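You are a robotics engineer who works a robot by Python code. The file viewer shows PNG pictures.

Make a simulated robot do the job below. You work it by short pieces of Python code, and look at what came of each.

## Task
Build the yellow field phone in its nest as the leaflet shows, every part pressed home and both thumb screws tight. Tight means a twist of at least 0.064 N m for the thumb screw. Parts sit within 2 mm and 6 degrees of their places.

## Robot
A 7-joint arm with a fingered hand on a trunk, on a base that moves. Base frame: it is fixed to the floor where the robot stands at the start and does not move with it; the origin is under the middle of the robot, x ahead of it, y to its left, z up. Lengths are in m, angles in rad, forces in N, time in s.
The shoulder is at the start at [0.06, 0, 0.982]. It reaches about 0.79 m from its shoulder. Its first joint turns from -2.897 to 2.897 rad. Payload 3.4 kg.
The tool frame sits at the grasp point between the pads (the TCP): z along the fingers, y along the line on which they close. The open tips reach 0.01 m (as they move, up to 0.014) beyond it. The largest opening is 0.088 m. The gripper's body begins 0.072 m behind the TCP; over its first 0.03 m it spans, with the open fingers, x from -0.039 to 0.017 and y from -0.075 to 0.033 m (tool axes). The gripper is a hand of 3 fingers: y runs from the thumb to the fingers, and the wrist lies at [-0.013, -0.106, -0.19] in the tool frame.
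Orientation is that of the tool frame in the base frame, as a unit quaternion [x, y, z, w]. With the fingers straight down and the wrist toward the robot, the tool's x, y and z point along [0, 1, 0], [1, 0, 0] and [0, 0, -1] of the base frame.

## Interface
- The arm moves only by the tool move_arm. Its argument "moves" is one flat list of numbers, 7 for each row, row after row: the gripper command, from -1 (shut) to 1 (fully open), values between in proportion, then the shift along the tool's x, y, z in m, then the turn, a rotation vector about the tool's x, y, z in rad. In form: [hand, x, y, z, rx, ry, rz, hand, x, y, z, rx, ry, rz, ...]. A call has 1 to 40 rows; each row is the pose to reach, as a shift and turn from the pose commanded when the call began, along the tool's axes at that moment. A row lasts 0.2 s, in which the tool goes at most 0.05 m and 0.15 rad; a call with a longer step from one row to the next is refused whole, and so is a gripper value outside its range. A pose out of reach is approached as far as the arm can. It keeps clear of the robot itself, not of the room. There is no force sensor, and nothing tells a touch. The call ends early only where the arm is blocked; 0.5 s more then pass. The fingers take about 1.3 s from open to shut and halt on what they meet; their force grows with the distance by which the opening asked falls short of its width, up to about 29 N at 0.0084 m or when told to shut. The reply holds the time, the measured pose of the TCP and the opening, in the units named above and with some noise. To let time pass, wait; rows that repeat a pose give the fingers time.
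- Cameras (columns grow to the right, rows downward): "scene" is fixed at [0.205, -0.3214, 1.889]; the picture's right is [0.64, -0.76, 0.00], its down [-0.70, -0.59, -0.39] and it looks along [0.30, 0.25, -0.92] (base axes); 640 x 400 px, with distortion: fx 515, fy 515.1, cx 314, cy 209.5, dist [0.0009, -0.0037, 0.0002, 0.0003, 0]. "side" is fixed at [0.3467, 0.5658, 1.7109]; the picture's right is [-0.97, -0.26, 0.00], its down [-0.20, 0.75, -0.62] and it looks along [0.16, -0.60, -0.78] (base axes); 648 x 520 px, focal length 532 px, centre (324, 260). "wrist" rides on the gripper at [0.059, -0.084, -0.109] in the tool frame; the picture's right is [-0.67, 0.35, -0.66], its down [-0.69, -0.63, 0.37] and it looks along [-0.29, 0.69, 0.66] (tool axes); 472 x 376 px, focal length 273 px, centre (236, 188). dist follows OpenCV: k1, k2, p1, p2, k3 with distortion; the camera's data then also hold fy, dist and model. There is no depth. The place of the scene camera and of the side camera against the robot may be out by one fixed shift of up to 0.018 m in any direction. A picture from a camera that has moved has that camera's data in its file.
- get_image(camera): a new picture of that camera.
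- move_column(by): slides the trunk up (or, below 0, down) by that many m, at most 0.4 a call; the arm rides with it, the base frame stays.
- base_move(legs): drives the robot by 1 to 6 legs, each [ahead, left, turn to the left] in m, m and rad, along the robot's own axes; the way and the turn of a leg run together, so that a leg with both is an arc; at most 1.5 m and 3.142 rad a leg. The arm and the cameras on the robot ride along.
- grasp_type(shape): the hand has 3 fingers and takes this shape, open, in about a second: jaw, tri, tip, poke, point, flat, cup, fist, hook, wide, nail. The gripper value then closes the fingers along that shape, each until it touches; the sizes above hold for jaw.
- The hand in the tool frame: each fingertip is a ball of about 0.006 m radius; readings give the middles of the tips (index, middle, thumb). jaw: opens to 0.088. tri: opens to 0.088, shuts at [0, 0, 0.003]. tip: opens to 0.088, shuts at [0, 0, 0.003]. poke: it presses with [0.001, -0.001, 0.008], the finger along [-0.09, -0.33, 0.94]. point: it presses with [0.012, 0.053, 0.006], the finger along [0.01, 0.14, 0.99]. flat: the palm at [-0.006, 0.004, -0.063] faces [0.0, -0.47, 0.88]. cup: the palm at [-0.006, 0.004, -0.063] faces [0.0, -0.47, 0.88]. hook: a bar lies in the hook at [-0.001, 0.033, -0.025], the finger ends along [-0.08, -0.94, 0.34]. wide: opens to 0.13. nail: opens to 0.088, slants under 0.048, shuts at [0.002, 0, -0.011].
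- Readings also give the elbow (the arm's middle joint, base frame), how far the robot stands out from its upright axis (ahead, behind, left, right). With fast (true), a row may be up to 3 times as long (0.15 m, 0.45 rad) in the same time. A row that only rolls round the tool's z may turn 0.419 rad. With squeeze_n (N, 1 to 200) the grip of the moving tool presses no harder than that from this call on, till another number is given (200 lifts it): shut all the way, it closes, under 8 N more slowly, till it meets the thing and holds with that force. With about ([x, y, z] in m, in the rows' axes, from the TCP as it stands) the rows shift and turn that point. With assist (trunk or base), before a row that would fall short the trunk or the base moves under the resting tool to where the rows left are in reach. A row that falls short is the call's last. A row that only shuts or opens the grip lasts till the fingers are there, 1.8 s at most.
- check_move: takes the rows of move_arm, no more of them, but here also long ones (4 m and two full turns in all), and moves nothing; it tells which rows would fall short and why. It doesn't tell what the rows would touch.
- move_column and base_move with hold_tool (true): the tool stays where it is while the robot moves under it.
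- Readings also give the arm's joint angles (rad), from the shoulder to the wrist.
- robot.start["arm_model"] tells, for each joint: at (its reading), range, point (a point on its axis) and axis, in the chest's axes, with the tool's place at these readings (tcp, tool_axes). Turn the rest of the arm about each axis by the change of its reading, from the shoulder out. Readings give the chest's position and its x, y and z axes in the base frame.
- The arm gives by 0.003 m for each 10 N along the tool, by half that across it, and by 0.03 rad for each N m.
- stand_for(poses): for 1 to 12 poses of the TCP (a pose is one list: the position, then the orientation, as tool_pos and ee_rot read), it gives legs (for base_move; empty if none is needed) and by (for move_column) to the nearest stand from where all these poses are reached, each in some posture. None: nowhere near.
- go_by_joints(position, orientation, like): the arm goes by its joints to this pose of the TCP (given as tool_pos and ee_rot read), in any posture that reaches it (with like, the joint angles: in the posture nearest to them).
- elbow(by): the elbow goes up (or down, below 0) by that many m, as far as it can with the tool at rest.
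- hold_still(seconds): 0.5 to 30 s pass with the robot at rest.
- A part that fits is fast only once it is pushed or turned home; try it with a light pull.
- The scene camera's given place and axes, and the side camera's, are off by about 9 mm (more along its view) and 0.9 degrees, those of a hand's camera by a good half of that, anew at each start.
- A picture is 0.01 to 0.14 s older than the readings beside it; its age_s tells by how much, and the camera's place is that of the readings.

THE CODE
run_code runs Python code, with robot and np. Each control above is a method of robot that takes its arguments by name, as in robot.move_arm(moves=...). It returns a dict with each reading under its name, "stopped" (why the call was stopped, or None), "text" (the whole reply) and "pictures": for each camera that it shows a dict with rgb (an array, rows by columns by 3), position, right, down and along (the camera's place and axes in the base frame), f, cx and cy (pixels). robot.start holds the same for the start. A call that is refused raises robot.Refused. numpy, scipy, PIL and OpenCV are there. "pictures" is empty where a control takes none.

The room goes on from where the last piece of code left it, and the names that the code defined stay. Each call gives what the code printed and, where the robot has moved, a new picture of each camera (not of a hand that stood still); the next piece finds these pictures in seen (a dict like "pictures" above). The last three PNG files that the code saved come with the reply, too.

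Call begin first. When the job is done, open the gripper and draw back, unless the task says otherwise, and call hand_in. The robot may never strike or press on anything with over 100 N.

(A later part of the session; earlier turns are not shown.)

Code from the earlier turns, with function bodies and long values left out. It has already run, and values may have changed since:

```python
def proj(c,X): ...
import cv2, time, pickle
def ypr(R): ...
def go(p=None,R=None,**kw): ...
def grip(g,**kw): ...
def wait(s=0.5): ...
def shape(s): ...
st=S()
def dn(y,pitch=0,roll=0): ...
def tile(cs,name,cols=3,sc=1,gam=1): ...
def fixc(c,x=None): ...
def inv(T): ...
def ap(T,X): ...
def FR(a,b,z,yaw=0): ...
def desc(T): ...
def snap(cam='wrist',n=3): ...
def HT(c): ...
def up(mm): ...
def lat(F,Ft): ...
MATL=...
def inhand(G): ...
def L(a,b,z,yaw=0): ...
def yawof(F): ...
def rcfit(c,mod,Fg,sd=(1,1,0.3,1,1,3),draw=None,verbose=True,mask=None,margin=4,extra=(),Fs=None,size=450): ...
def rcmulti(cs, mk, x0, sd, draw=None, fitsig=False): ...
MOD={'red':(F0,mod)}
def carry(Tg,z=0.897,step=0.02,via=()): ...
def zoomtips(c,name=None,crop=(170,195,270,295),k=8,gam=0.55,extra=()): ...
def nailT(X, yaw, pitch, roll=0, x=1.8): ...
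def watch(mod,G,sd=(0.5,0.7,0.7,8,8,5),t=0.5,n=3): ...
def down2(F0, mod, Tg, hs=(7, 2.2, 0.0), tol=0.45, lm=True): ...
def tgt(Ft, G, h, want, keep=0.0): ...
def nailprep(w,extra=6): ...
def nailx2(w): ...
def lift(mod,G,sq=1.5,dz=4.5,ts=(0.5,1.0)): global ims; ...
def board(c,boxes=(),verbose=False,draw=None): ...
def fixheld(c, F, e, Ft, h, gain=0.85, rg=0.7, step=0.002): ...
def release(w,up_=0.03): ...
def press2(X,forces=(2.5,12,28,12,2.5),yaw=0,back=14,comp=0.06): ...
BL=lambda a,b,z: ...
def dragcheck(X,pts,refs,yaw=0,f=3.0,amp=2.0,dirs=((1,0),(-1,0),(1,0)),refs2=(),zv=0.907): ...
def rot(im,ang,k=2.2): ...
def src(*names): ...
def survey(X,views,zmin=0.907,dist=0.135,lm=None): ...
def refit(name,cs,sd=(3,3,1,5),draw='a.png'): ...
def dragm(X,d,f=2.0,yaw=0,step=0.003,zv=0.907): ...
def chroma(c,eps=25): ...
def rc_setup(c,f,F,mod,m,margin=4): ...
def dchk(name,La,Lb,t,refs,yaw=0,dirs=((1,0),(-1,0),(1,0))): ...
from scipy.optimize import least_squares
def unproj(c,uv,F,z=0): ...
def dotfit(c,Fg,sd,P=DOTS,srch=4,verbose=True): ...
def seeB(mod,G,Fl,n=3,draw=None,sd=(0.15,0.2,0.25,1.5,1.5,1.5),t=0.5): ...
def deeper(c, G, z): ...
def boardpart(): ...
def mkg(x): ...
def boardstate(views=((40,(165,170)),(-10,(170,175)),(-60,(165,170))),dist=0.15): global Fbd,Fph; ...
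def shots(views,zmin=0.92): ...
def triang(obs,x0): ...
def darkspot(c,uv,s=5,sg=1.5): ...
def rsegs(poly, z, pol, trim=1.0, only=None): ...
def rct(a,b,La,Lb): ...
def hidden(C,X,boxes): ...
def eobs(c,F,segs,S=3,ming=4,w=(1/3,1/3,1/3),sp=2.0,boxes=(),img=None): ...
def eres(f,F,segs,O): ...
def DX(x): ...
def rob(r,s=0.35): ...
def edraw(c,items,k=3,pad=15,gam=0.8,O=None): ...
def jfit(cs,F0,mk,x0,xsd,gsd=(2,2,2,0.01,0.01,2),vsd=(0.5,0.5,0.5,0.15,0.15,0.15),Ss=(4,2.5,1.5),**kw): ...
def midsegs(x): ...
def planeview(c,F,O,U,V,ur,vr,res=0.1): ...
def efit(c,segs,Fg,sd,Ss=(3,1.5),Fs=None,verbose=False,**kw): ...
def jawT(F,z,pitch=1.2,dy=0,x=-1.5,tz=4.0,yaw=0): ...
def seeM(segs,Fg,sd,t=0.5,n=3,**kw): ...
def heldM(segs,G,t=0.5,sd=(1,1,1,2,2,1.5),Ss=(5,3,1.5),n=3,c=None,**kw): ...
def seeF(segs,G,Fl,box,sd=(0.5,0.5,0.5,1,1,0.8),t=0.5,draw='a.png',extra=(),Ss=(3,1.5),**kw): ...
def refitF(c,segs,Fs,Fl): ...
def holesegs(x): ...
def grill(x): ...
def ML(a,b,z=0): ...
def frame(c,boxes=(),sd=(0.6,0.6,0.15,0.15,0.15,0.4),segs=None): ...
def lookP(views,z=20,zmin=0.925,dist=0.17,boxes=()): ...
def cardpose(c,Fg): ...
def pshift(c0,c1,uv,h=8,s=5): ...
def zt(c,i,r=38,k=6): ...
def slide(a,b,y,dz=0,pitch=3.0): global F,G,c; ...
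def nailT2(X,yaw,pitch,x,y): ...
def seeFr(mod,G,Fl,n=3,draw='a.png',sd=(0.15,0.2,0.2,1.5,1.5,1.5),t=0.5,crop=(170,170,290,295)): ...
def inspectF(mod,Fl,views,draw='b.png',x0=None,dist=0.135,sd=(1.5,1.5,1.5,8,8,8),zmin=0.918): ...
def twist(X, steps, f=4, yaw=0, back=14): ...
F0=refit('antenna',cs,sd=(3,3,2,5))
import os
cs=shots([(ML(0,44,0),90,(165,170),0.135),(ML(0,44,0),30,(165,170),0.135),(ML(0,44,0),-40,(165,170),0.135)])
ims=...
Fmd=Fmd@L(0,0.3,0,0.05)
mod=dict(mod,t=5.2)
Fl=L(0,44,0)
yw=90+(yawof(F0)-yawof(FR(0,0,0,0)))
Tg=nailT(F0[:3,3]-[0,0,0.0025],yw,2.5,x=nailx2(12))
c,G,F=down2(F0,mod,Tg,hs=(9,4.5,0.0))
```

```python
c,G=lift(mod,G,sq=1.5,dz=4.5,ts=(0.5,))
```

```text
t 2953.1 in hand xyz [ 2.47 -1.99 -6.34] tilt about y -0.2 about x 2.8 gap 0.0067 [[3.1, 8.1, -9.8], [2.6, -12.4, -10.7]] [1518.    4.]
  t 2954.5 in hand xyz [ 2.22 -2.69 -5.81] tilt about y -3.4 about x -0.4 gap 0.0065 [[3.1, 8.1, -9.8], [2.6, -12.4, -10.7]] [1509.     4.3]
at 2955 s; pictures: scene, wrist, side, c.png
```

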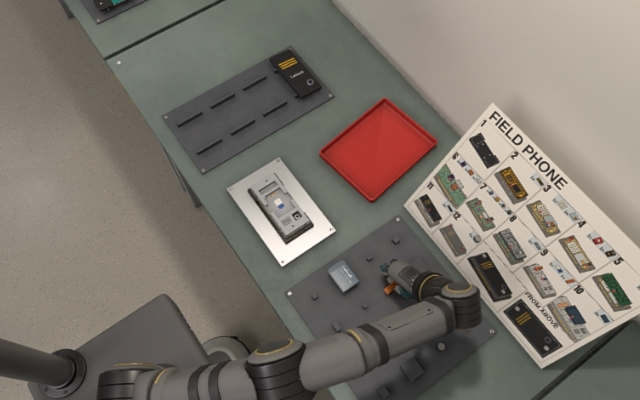

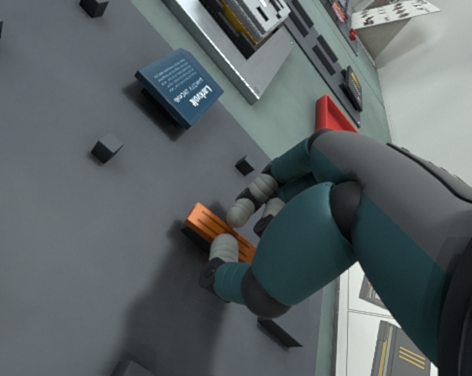

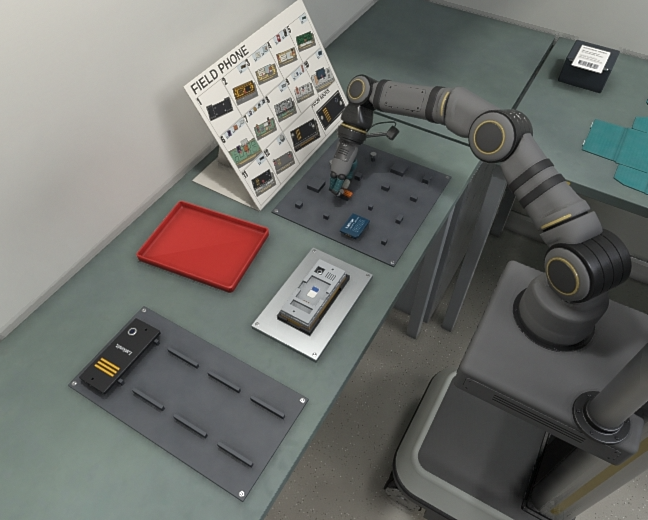

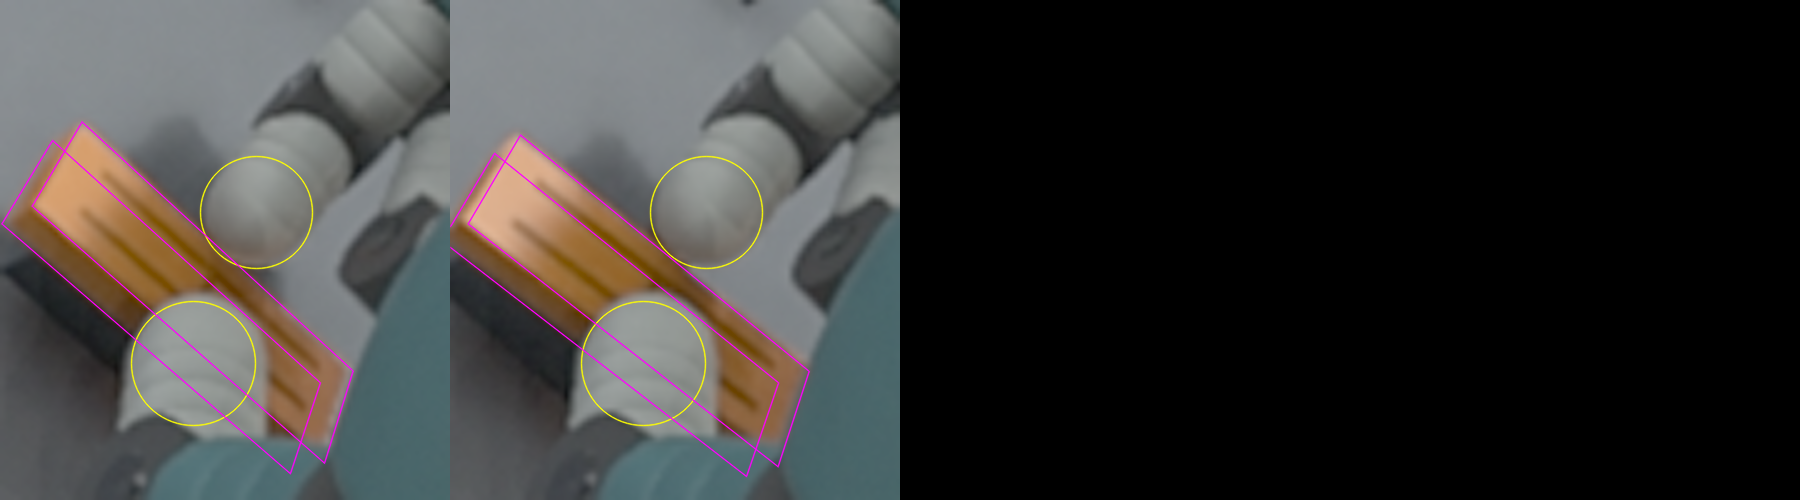

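```python
ims=[]
c,G=watch(mod,G,t=0.5,sd=(0.3,0.4,0.3,6,6,4))
c,G=watch(mod,G,t=0.5,sd=(0.3,0.4,0.3,6,6,4))
print(desc(HT(c)@G))
tile(ims,'c.png',cols=2)
```

```text
t 2955.0 in hand xyz [ 2.52 -2.55 -5.48] tilt about y -4.8 about x -1.5 gap 0.0065 [[3.1, 8.1, -9.8], [2.6, -12.4, -10.7]] [1569.     4.2]
  t 2955.5 in hand xyz [ 2.47 -2.41 -5.27] tilt about y -4.6 about x -1.7 gap 0.0065 [[3.1, 8.1, -9.8], [2.6, -12.4, -10.7]] [1583.     4.1]
abz [ 571.03 -136.48  875.29] yaw 0.85 tilt(about b,a) -4.51 4.09
at 2956 s; pictures: scene, wrist, side, c.png
```

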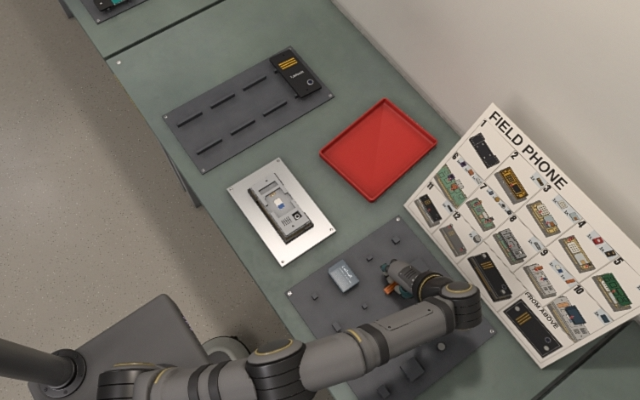

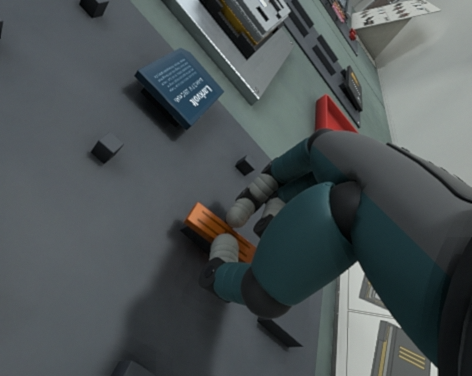

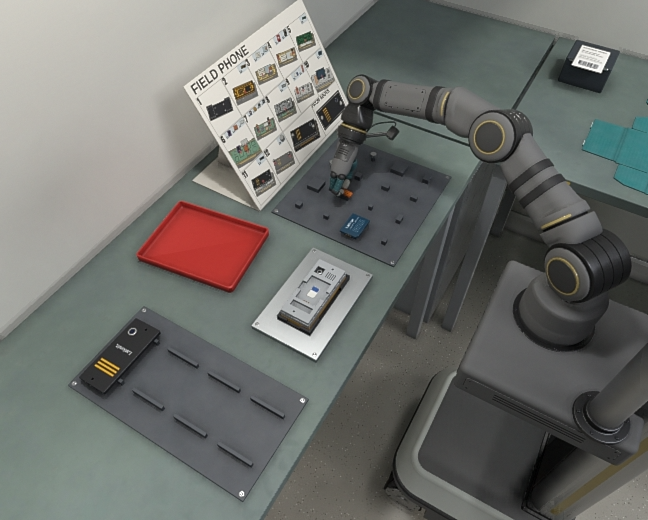

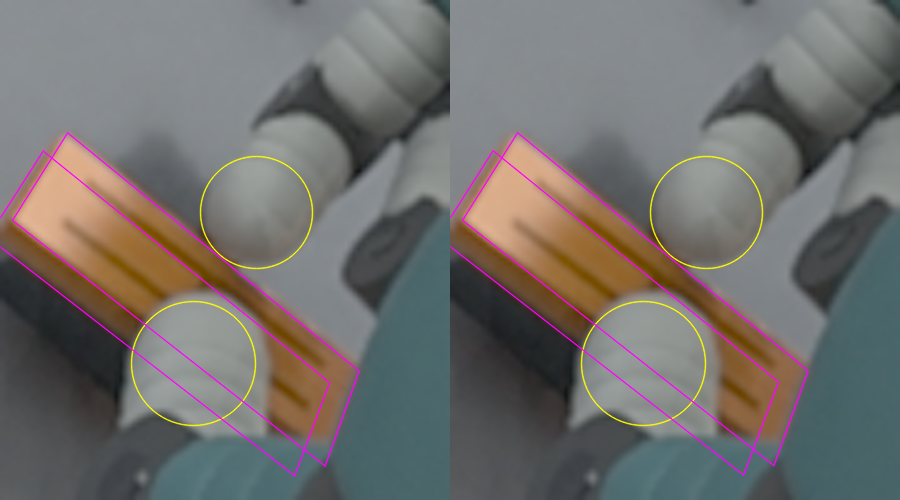

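```python
if 'antenna' in MATL:
    try: MATL.pop('antenna')
    except Exception: MATL.remove('antenna')
Tg,Ft=tgt(Fmd@Fl,G,5.2+3.0,90,keep=0.15); print(desc(Ft),ypr(Tg[:3,:3]))
Fl=inv(Fmd)@Ft
carry(Tg,0.912,0.035)
c,F,e,Ft=seeFr(mod,G,Fl,crop=(150,160,310,310),sd=(0.2,0.3,0.3,2,2,1.5))
```

```text
abz [482.36 183.61 892.29] yaw -0.49 tilt(about b,a) 0.00 0.00 [72.93 -1.42  3.9 ]
  t 2962.1 ab h [-0.17 -0.3   7.24] tilt [ 0.1 -2.5] yaw 1.9 | [ 3.02 -2.28 -4.73] [1375.     4.6] gap 0.0068 | h-cmd [ 0.7 -0.5 -0.5] h-read [0.8 0.3 0.1] frame [ 0.29 -0.08 -0.07 -0.09] [82.    0.27]
at 2962 s; pictures: scene, wrist, side, a.png
```

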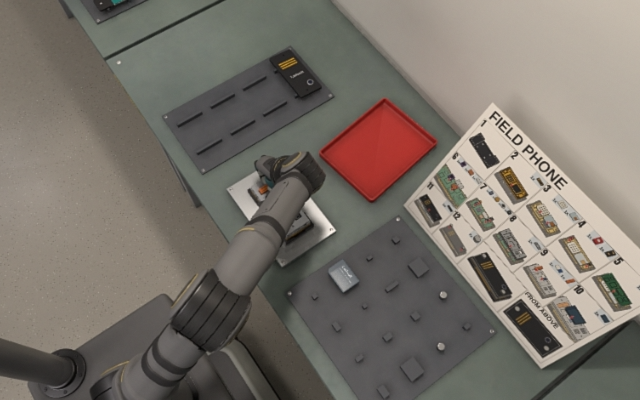

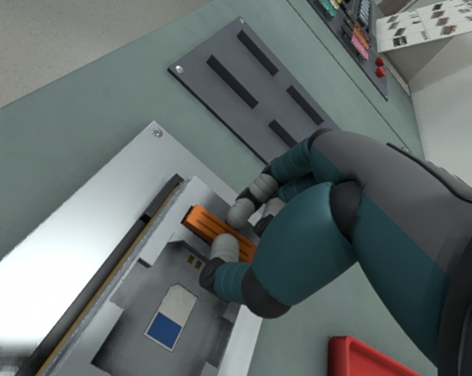

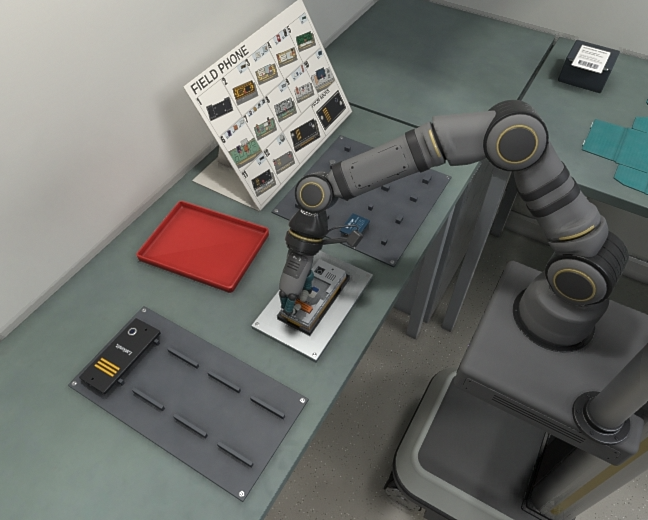

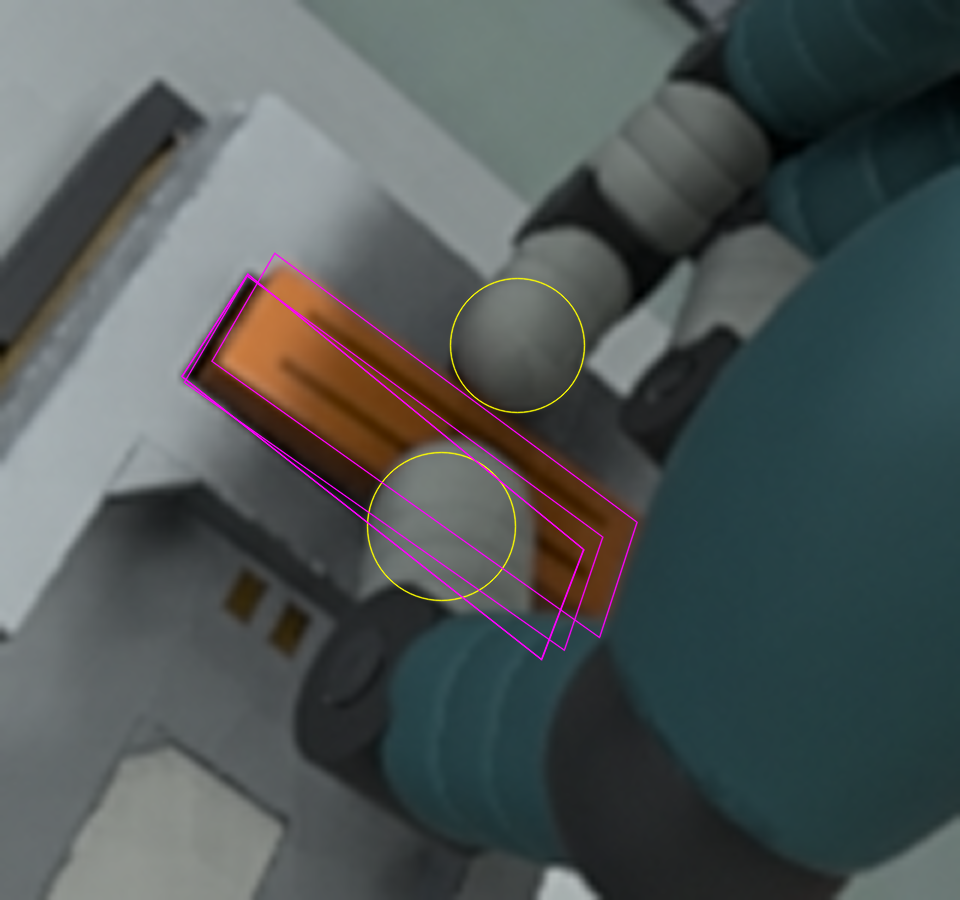

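```python
print(MOD['sim'][1]['marks']); 
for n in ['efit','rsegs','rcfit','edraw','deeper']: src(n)
mod2=dict(mod,chroma=True)
F2=rcfit(c,mod2,HT(c)@G,sd=(0.3,0.5,0.6,3,3,3),verbose=False,margin=2); print(lat(F2,Ft).round(2),inhand(inv(HT(c))@F2))
zoomtips(c,'a.png',crop=(170,190,270,280),k=9,gam=0.6,extra=[(F2,mod)])
```

```text
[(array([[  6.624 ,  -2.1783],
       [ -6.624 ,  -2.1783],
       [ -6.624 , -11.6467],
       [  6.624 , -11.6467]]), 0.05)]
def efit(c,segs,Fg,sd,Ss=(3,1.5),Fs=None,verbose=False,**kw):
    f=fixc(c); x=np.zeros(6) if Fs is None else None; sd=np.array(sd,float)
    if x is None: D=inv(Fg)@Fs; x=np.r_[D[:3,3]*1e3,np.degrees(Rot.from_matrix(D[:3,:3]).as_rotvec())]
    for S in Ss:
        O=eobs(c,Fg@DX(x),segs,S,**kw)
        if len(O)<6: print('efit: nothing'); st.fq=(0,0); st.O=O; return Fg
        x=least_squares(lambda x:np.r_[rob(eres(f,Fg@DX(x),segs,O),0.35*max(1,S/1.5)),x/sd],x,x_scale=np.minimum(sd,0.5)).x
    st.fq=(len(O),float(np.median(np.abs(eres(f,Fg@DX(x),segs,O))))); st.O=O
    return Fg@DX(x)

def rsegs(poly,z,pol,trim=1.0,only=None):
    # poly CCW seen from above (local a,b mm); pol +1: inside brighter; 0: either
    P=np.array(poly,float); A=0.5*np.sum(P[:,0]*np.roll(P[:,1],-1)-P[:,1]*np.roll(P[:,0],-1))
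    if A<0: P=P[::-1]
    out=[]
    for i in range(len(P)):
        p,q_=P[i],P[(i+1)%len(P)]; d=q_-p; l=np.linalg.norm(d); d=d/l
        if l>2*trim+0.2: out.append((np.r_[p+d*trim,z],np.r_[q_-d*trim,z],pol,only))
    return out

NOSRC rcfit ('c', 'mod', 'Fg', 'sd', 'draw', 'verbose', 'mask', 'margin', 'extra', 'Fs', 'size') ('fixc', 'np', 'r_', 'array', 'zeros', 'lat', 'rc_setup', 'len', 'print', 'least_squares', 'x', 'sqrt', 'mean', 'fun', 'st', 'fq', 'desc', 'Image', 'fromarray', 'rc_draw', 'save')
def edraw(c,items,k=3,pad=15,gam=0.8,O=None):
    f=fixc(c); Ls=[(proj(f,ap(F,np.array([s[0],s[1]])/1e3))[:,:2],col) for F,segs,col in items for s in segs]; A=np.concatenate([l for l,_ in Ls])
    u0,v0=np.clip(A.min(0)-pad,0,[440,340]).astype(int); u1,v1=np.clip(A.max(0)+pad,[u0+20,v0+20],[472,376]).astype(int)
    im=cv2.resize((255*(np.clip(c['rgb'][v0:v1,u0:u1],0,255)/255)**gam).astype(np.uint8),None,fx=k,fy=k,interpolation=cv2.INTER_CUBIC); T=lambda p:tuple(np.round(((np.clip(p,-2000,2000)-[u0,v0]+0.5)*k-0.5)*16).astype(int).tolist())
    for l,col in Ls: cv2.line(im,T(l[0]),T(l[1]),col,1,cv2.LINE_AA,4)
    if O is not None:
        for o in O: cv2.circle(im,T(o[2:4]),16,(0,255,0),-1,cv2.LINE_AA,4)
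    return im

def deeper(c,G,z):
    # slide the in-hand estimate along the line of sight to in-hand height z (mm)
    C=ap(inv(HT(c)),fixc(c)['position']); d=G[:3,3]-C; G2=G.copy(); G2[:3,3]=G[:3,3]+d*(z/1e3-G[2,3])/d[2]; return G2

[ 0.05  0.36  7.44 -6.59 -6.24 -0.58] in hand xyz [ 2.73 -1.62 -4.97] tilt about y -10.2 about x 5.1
at 2962 s; pictures: a.png
```

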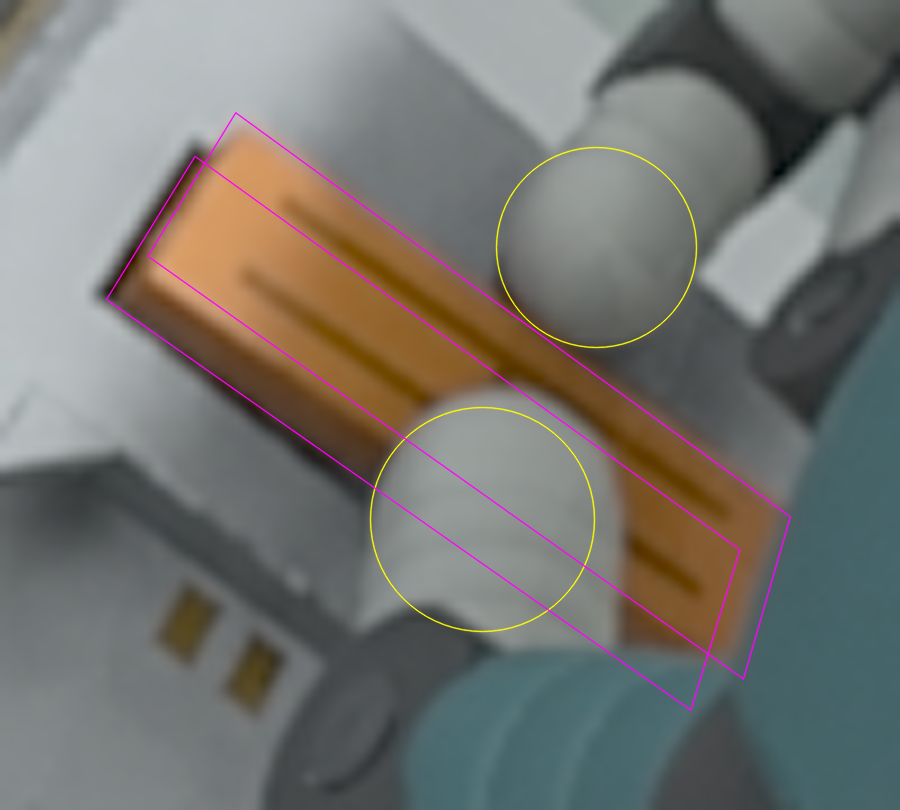

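```python
def pnp(c,pts,uvs,Fg,sd):
    f=fixc(c); sd=np.array(sd,float)
    r=least_squares(lambda x:np.r_[((proj(f,ap(Fg@DX(x),np.array(pts)/1e3))[:,:2]-np.array(uvs))/0.35).ravel(),x/sd],np.zeros(6))
    print('res',(r.fun[:-6]*0.35).round(2),'x',r.x.round(2)); return Fg@DX(r.x)
Fh=HT(c)@G
s=np.sign((G[:3,0])[0])  # model +a along tool +x?
print(s, proj(fixc(c),ap(Fh,np.array([[16.5,2.67,0],[16.5,-2.67,0],[-16.5,2.67,0],[-16.5,-2.67,0]])/1e3))[:,:2].round(1))
cv=lambda u,v:(170+(u+0.5)/9-0.5,190+(v+0.5)/9-0.5)
pts=[(-16.5,2.67,0),(-16.5,-2.67,0),(16.5,2.67,0),(16.5,-2.67,0),(-21,6,0),(-21,-6,0)]
uvs=[cv(283,201),cv(243,272),cv(728,516),cv(702,591),cv(240,124),cv(141,270)]
F3=pnp(c,pts,uvs,Fh,(0.3,0.4,0.5,3,6,1.5)); print(lat(F3,Ft).round(2),inhand(inv(HT(c))@F3))
zoomtips(c,'a.png',crop=(170,190,270,280),k=9,gam=0.6,extra=[(F3,mod)])
```

```text
-1.0 [[248.7 249.4]
 [245.5 257.6]
 [202.5 211.9]
 [198.  219.6]]
res [-0.36  0.37 -0.38  0.07  0.17  0.22  0.03  0.05  0.08 -0.53  0.56  0.11] x [-0.35  0.54  0.01 -0.63 -6.6   0.23]
[-0.05  0.1   7.75 -0.39 -7.38  0.17] in hand xyz [ 2.83 -1.88 -5.27] tilt about y -11.2 about x -1.2
at 2962 s; pictures: a.png
```

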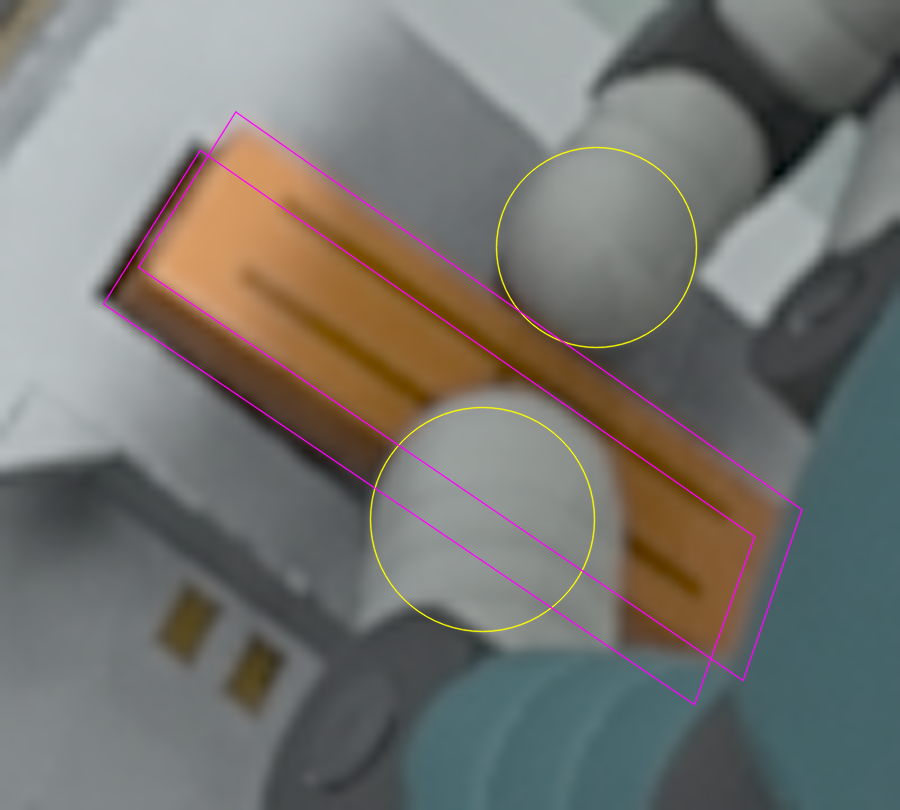

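```python
e=lat(F3,Ft); e[0]+=0.5
fixheld(c,F3,e,Ft,2.6,gain=0.85,rg=0.45,step=0.002)
wait(0.5); c=snap(n=2); zoomtips(c,'c.png',crop=(150,160,310,310),k=5,gam=0.7)
release(12)
go(np.r_[st.p[:2],0.925],dn(60))
cs,x,F=inspectF(mod,Fl,[(60,(165,170)),(10,(165,170)),(-45,(165,170))],x0=np.array([0,0,0.5,0,0,0]))
```

```text
frame [[0.24, -0.08, -0.08], [-0.06, 0.48, -0.02], [0.64, 0.29, -0.04]]
[ 0.05 -0.32  0.19 -1.35 -0.15 -0.26] rms 4.0 3
at 2976 s; pictures: scene, wrist, side, c.png, b.png
```

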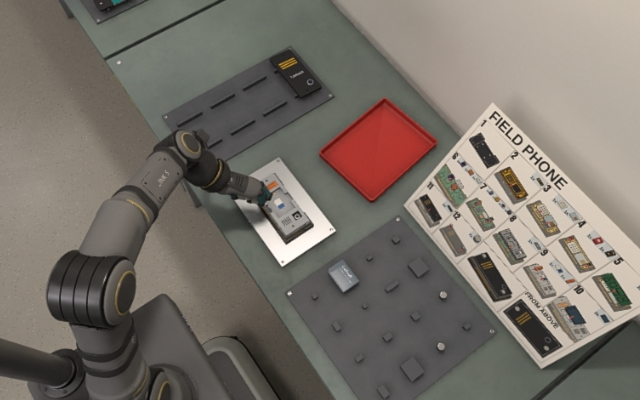

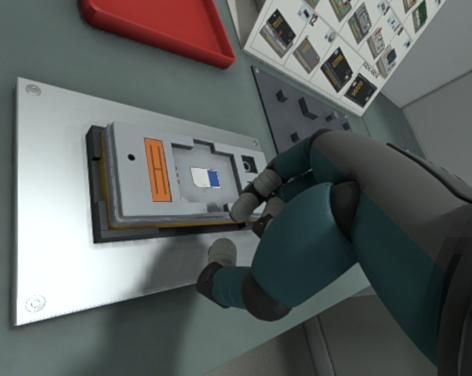

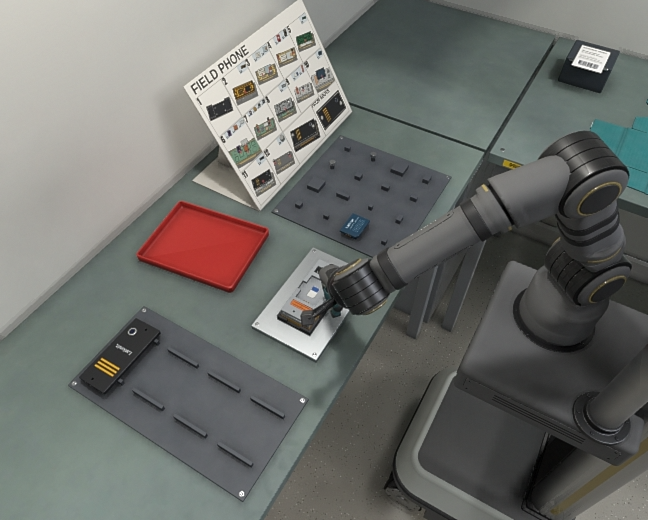

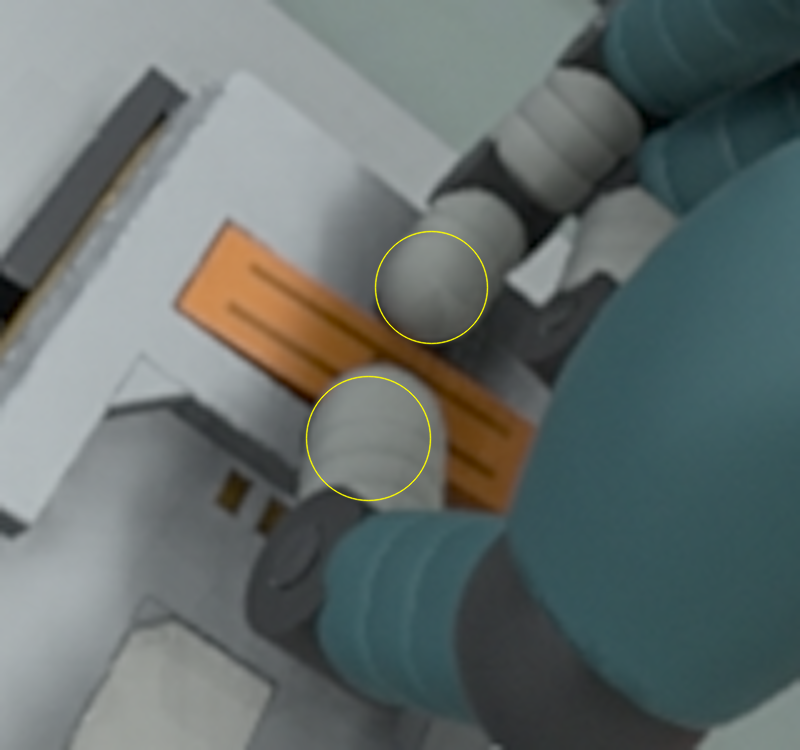

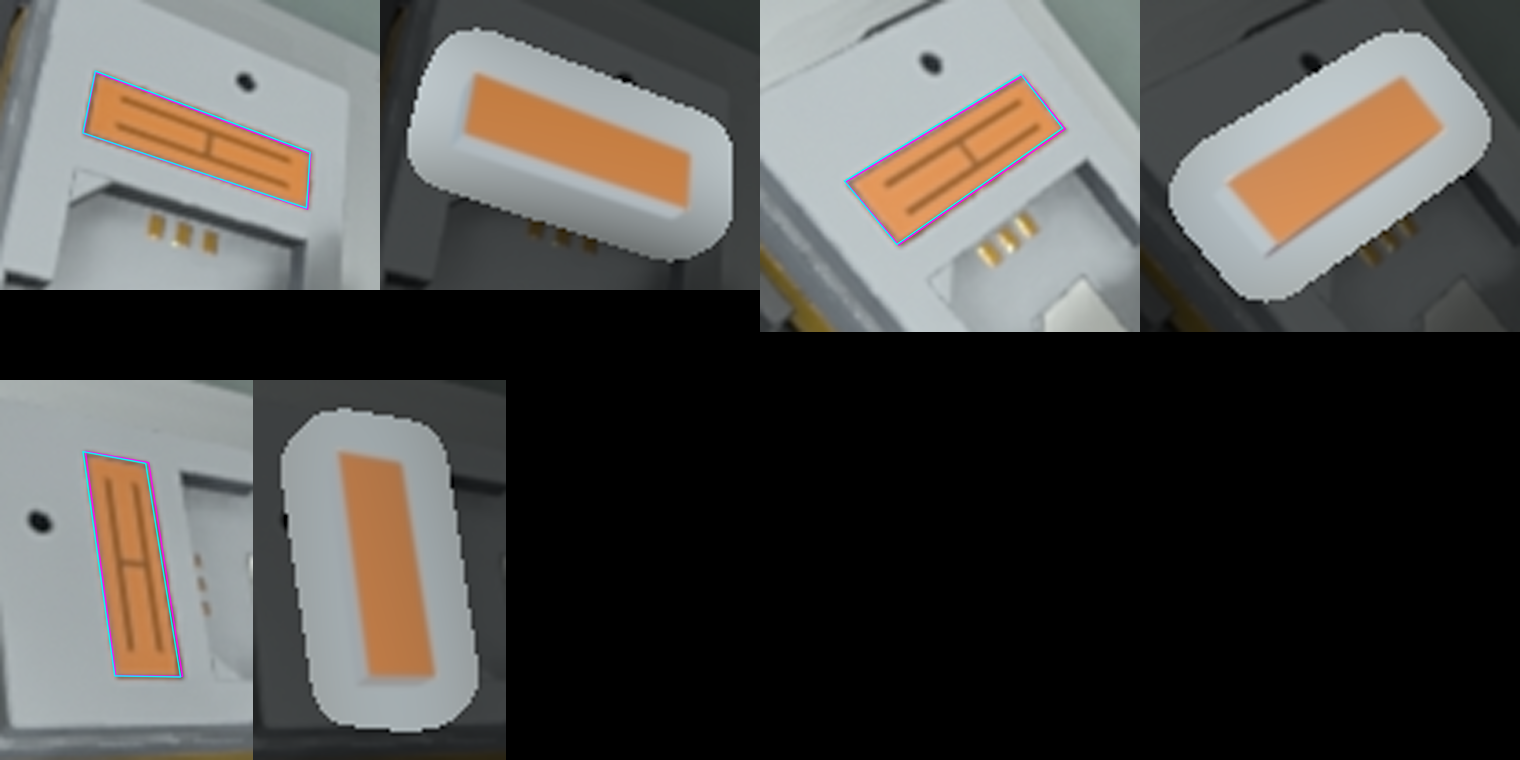

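```python
go(np.r_[st.p[:2],0.93],dn(0)); shape('poke'); grip(-1,squeeze_n=200)
o=press2(ML(0,44,0.3),forces=(2.5,14,32,14,2.5),back=18)
pts=[ML(-15,44,0.1),ML(0,44,0.1),ML(15,44,0.1)]
refs=[ML(6,60,0),ML(0,26,-6),ML(21.3,12,0),ML(21.3,31.3,0)]
sh=dragcheck(ML(0,44,0.6),pts,refs,dirs=((-1,0.7),(1,-0.7),(-1,0.7),(1,-0.7)),zv=0.915,amp=2.3)
```

```text
tip [-0.22 44.93 23.89] force 4.2 [1.7 1.8 3.5]
  tip [-0.68 44.94 21.14] force 6.5 [ 3.1 -7.  -0.8]
  tip [-2.89 45.66 19.09] force 17.7 [ 3.2 -9.7 -2.1]
  tip [-2.43 45.71 23.63] force 14.8 [2.  0.8 2.8]
  tip [-0.13 45.32 24.87] force 7.5 [1.2 4.7 3.6]
  tip [-2.1  46.75 23.1 ] force 1.1
  tip [ 1.77 42.55 23.87] force 3.6
  part [-0.05  0.02] ref [-0.04  0.01] ref2 
  tip [-1.54 46.13 23.82] force 3.5
  part [-0.1   0.09] ref [-0.05  0.08] ref2 
  tip [ 2.61 42.83 23.51] force 2.4
  part [ 0.08 -0.03] ref [-0.04 -0.03] ref2
at 3032 s; pictures: scene, wrist, side
```

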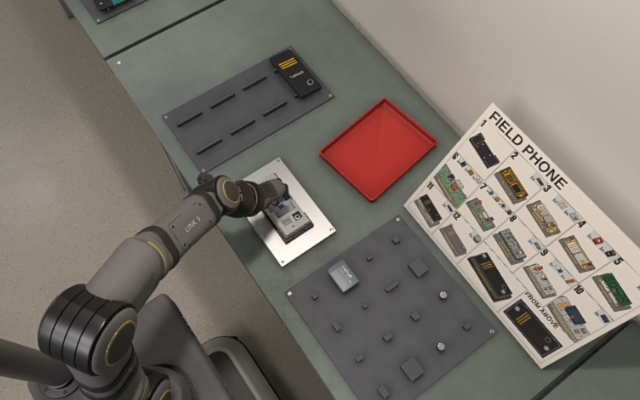

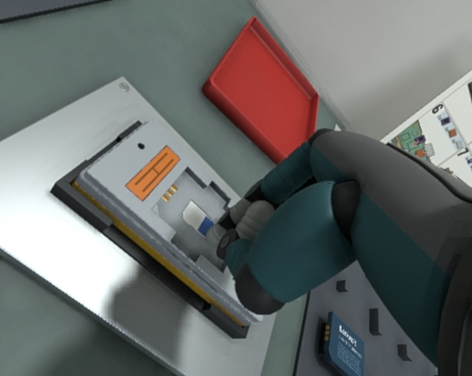

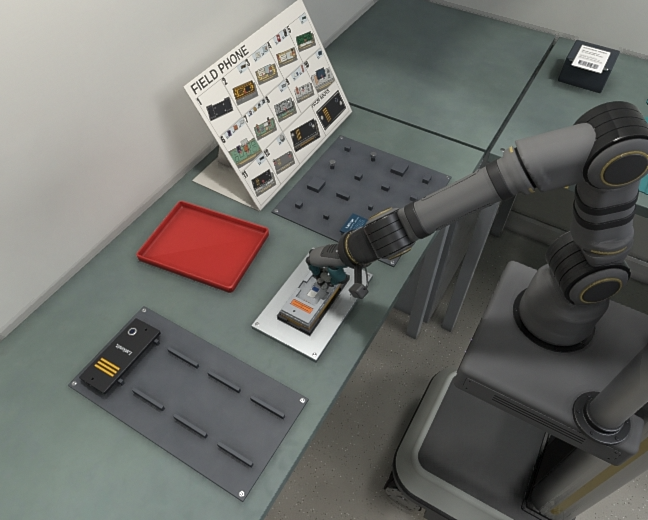

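```python
o=press2(ML(0,44,0.8),forces=(2.5,12,28,10),back=18,comp=0.0)
go(np.r_[st.p[:2],0.93],dn(0))
F0,mod=MOD['battery']; print(desc(F0),mod)
cs=survey(F0[:3,3],[(-70,(165,170)),(-10,(165,170)),(50,(165,170)),(100,(165,170))],zmin=0.92,dist=0.14)
csB=cs
ims=[]
for c in cs:
    uv=proj(fixc(c),F0[None,:3,3])[0,:2].astype(int)
    im=np.clip(c['rgb'][uv[1]-80:uv[1]+80,uv[0]-80:uv[0]+80],0,255).astype(np.uint8)
    ims.append((255*(cv2.resize(im,None,fx=4,fy=4,interpolation=cv2.INTER_CUBIC)/255)**0.65).astype(np.uint8))
tile(ims,'b.png',cols=2)
```

```text
tip [-0.13 44.67 23.76] force 2.1 [ 1.9 -1.   1.9]
  tip [-0.09 45.21 22.92] force 8.8 [ 1.9 -1.   1.9]
  tip [ 0.26 45.24 23.27] force 25.9 [ 1.9 -1.   1.9]
  tip [-0.5  45.56 23.85] force 9.9 [2.4 0.2 3.4]
abz [500.91 -59.98 871.04] yaw -0.22 tilt(about b,a) 0.00 0.00 {'poly': array([[ 20.672 ,  28.5468],
       [-14.672 ,  28.5468],
       [-20.672 ,  22.5468],
       [-20.672 , -28.5468],
       [ 20.672 , -28.5468]]), 't': np.float64(11.858493550418672)}
  hand abz [444.62 -35.77 921.2 ] vs cmd [0.74 0.8  0.12] vs read [0.  0.3 1. ] rot [-0.1  -0.13  0.09] battery ms2
  hand abz [453.18 -98.51 920.26] vs cmd [ 1.06 -0.84 -0.82] vs read [-0.1  0.5 -0.9] rot [-0.31 -0.12 -0.14] battery ms0
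  hand abz [ 510.24 -121.17  921.29] vs cmd [ 1.09 -0.09  0.2 ] vs read [-0.1 -0.4 -0.3] rot [0.07 0.34 0.04] battery
  hand abz [553.98 -93.4  919.86] vs cmd [ 0.97 -0.45 -1.23] vs read [ 0.2 -1.1 -0.7] rot [ 0.16  0.26 -0.34] battery ms0
at 3058 s; pictures: scene, wrist, side, b.png
```

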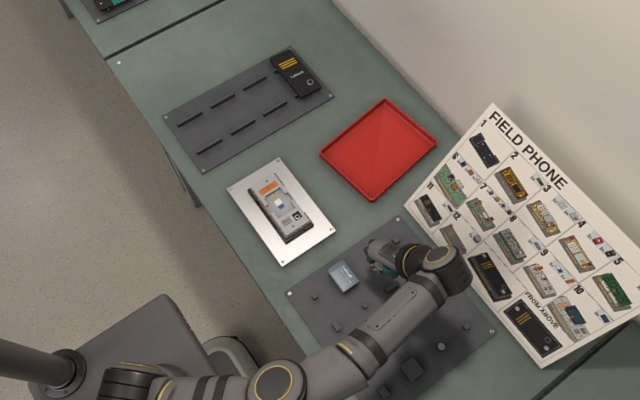

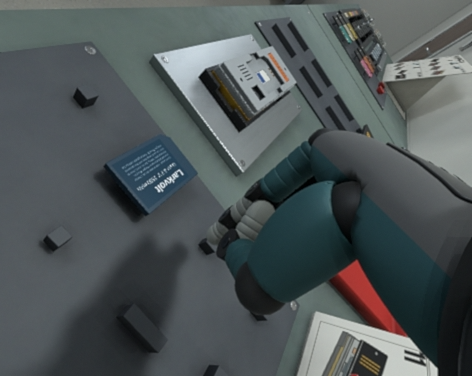

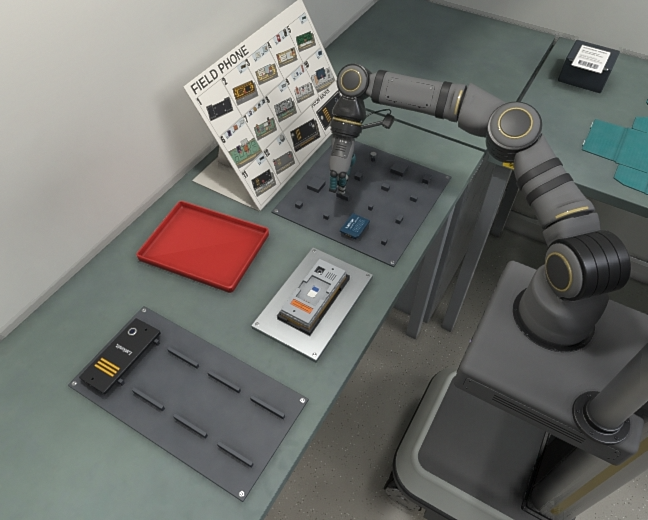

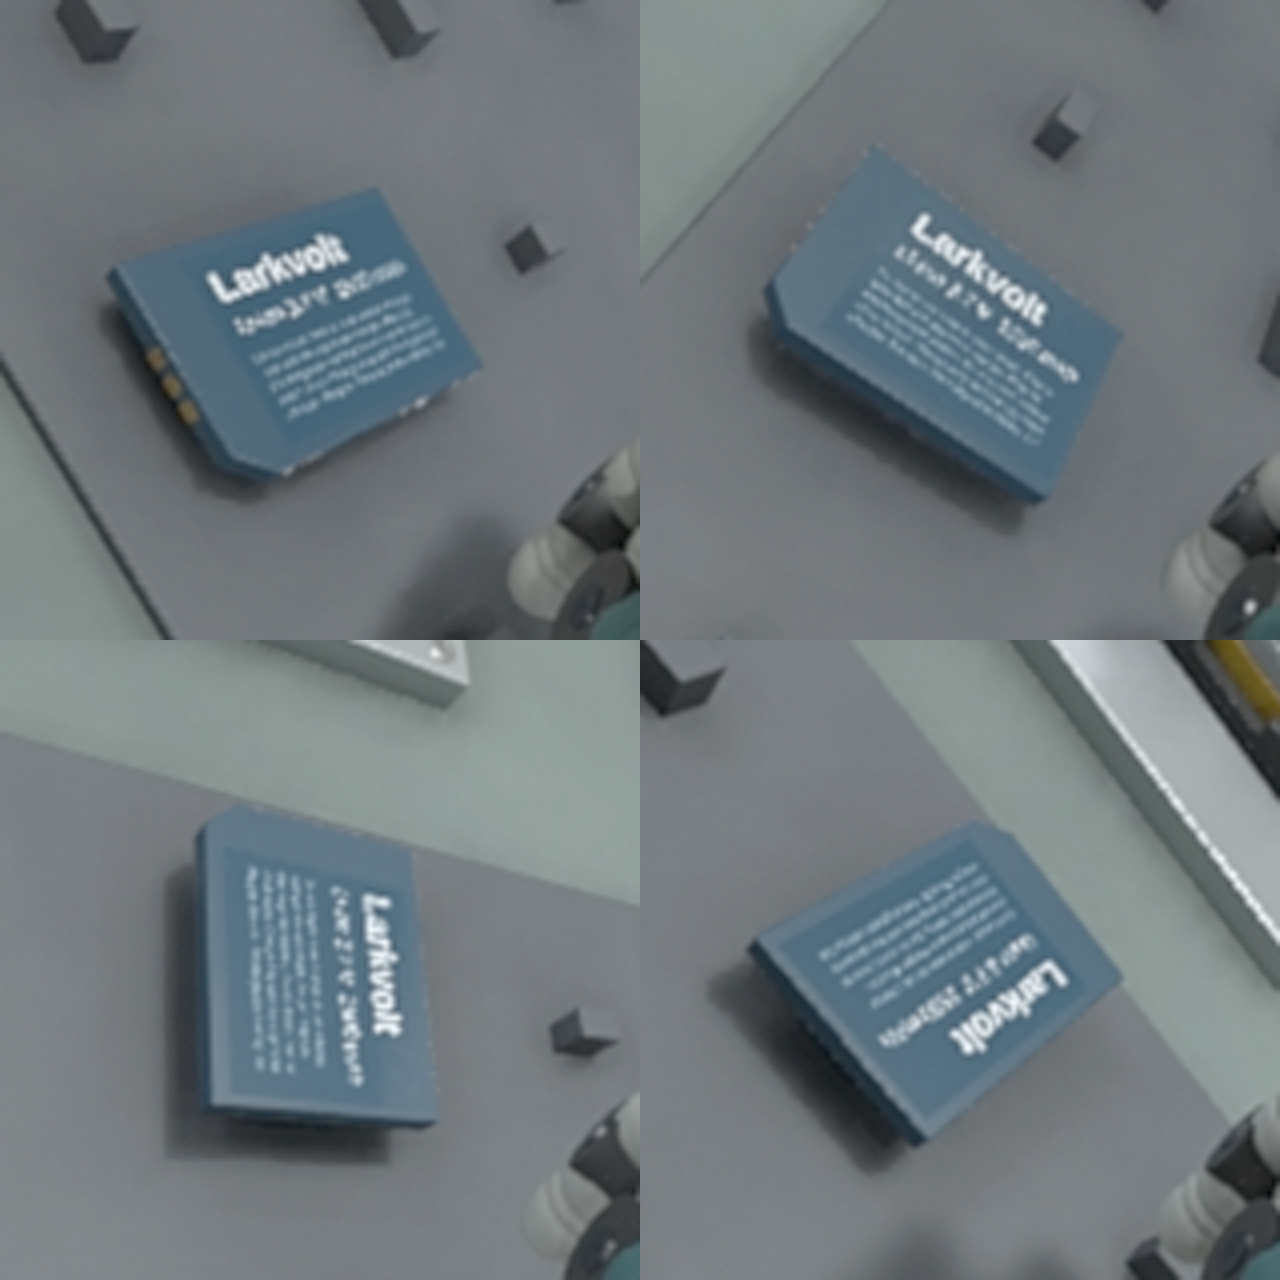

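```python
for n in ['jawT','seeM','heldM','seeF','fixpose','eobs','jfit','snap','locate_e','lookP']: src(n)
def bpoly(w,l,ch): return np.array([[w/2,l/2],[-w/2+ch,l/2],[-w/2,l/2-ch],[-w/2,-l/2],[w/2,-l/2]])
F0=MOD['battery'][0]@L(0,0,0.8)
mk=lambda x:(F0@L(x[0],x[1],x[2],x[3]),dict(poly=bpoly(42+x[4],58+x[5],6+x[7]),t=6+x[6],chroma=True))
x,Fb,mb,_=rcmulti(csB,mk,np.zeros(8),[2,2,2,2,1,1,1,1],draw='a.png')
print(desc(Fb),mb)
```

```text
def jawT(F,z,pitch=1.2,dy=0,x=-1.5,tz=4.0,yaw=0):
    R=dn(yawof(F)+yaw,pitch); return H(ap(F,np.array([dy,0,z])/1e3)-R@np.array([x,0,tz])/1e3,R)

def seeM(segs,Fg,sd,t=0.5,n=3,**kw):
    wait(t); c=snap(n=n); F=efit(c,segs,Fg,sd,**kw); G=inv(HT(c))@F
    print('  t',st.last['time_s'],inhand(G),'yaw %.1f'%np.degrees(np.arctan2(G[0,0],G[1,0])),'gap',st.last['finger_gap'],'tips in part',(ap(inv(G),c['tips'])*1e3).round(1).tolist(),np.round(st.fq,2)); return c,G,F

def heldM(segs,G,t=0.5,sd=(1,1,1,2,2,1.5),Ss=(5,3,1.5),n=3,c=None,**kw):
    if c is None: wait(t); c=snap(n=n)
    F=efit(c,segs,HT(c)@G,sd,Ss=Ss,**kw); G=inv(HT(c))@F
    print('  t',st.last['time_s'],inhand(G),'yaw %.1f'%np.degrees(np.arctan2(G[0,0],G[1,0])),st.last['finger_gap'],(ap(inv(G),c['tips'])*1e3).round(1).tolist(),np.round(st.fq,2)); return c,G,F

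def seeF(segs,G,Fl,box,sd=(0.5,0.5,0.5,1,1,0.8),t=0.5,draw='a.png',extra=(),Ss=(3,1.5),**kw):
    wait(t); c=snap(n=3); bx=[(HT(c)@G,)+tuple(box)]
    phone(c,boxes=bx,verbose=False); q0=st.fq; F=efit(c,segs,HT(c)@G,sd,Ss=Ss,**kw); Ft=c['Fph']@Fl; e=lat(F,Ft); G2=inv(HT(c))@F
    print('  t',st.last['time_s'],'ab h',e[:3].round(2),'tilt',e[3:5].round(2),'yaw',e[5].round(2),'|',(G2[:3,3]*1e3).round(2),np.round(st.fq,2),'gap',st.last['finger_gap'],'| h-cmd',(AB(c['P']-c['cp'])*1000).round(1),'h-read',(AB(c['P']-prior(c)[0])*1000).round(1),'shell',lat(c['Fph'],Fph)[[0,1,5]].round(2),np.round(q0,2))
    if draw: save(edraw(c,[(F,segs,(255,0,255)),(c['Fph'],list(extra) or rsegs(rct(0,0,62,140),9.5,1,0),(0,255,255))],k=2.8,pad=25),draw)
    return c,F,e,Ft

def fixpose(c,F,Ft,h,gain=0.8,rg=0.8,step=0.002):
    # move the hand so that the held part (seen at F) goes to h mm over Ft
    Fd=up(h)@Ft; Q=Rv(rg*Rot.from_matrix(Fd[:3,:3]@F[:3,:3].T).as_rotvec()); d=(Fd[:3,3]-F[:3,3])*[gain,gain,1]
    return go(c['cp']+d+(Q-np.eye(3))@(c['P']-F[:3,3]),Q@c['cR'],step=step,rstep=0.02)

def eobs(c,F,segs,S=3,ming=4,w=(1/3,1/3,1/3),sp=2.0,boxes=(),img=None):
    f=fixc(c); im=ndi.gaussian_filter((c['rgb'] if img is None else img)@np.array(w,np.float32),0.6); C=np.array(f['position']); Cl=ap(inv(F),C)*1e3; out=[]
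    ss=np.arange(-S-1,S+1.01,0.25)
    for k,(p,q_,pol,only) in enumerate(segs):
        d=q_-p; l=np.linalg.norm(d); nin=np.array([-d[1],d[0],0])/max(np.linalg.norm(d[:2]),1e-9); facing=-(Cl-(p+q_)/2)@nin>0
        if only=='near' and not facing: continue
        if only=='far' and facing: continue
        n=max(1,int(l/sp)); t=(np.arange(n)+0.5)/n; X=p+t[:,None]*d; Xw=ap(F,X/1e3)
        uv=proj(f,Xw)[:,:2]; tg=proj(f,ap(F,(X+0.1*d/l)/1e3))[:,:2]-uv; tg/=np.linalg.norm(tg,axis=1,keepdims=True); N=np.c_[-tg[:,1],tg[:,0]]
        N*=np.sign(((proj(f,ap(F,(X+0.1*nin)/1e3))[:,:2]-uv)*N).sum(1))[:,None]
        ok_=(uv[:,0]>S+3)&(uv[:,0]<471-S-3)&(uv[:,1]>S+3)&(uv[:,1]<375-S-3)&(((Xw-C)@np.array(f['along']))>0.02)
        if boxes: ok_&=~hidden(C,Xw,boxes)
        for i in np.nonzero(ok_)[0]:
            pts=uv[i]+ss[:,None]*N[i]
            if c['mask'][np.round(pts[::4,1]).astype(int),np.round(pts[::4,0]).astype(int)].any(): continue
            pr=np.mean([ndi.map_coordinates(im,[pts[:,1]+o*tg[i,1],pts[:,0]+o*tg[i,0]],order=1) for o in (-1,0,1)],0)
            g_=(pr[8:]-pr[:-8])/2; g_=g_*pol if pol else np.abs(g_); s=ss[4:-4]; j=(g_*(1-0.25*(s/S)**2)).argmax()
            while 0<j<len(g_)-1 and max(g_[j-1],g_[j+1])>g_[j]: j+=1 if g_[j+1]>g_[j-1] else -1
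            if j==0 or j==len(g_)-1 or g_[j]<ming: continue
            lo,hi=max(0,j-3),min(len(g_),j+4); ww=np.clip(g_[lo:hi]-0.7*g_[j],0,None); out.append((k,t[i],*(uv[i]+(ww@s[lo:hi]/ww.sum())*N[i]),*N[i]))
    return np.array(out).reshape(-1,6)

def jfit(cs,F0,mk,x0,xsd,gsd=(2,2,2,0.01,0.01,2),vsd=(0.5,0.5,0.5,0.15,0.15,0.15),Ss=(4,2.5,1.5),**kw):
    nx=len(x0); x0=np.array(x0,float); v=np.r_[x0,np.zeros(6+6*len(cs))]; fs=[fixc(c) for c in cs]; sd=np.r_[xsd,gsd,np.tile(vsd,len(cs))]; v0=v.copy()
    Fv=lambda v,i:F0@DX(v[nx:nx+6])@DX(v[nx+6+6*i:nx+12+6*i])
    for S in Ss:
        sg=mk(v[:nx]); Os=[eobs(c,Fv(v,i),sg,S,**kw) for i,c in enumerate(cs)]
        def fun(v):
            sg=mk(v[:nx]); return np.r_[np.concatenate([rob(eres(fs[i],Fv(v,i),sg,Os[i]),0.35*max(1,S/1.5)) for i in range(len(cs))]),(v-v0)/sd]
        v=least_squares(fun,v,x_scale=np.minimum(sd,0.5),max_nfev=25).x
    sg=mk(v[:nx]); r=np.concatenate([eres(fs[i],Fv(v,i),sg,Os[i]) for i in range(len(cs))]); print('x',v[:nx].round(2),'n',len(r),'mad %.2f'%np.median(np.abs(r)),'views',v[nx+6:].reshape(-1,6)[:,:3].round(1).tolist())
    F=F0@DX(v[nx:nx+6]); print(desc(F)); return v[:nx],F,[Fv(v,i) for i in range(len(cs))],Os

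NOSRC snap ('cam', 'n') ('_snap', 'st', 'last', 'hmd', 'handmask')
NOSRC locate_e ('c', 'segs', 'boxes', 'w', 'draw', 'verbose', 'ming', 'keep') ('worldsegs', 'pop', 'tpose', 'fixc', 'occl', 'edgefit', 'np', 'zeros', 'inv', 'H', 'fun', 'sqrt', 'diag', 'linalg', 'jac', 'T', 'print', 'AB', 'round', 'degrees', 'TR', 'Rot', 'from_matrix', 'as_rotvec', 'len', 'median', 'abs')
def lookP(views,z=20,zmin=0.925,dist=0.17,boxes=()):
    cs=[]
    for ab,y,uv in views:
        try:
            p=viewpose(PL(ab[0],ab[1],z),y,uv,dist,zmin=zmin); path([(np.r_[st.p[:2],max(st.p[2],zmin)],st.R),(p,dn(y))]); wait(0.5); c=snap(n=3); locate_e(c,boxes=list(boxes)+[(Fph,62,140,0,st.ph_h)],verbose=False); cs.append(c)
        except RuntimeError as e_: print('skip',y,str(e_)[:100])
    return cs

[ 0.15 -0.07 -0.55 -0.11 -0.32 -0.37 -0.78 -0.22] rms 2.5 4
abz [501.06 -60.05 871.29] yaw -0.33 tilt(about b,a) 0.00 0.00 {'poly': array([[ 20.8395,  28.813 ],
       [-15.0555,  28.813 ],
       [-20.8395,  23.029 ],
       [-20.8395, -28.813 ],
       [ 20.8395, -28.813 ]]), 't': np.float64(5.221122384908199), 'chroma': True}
at 3058 s; pictures: a.png
```

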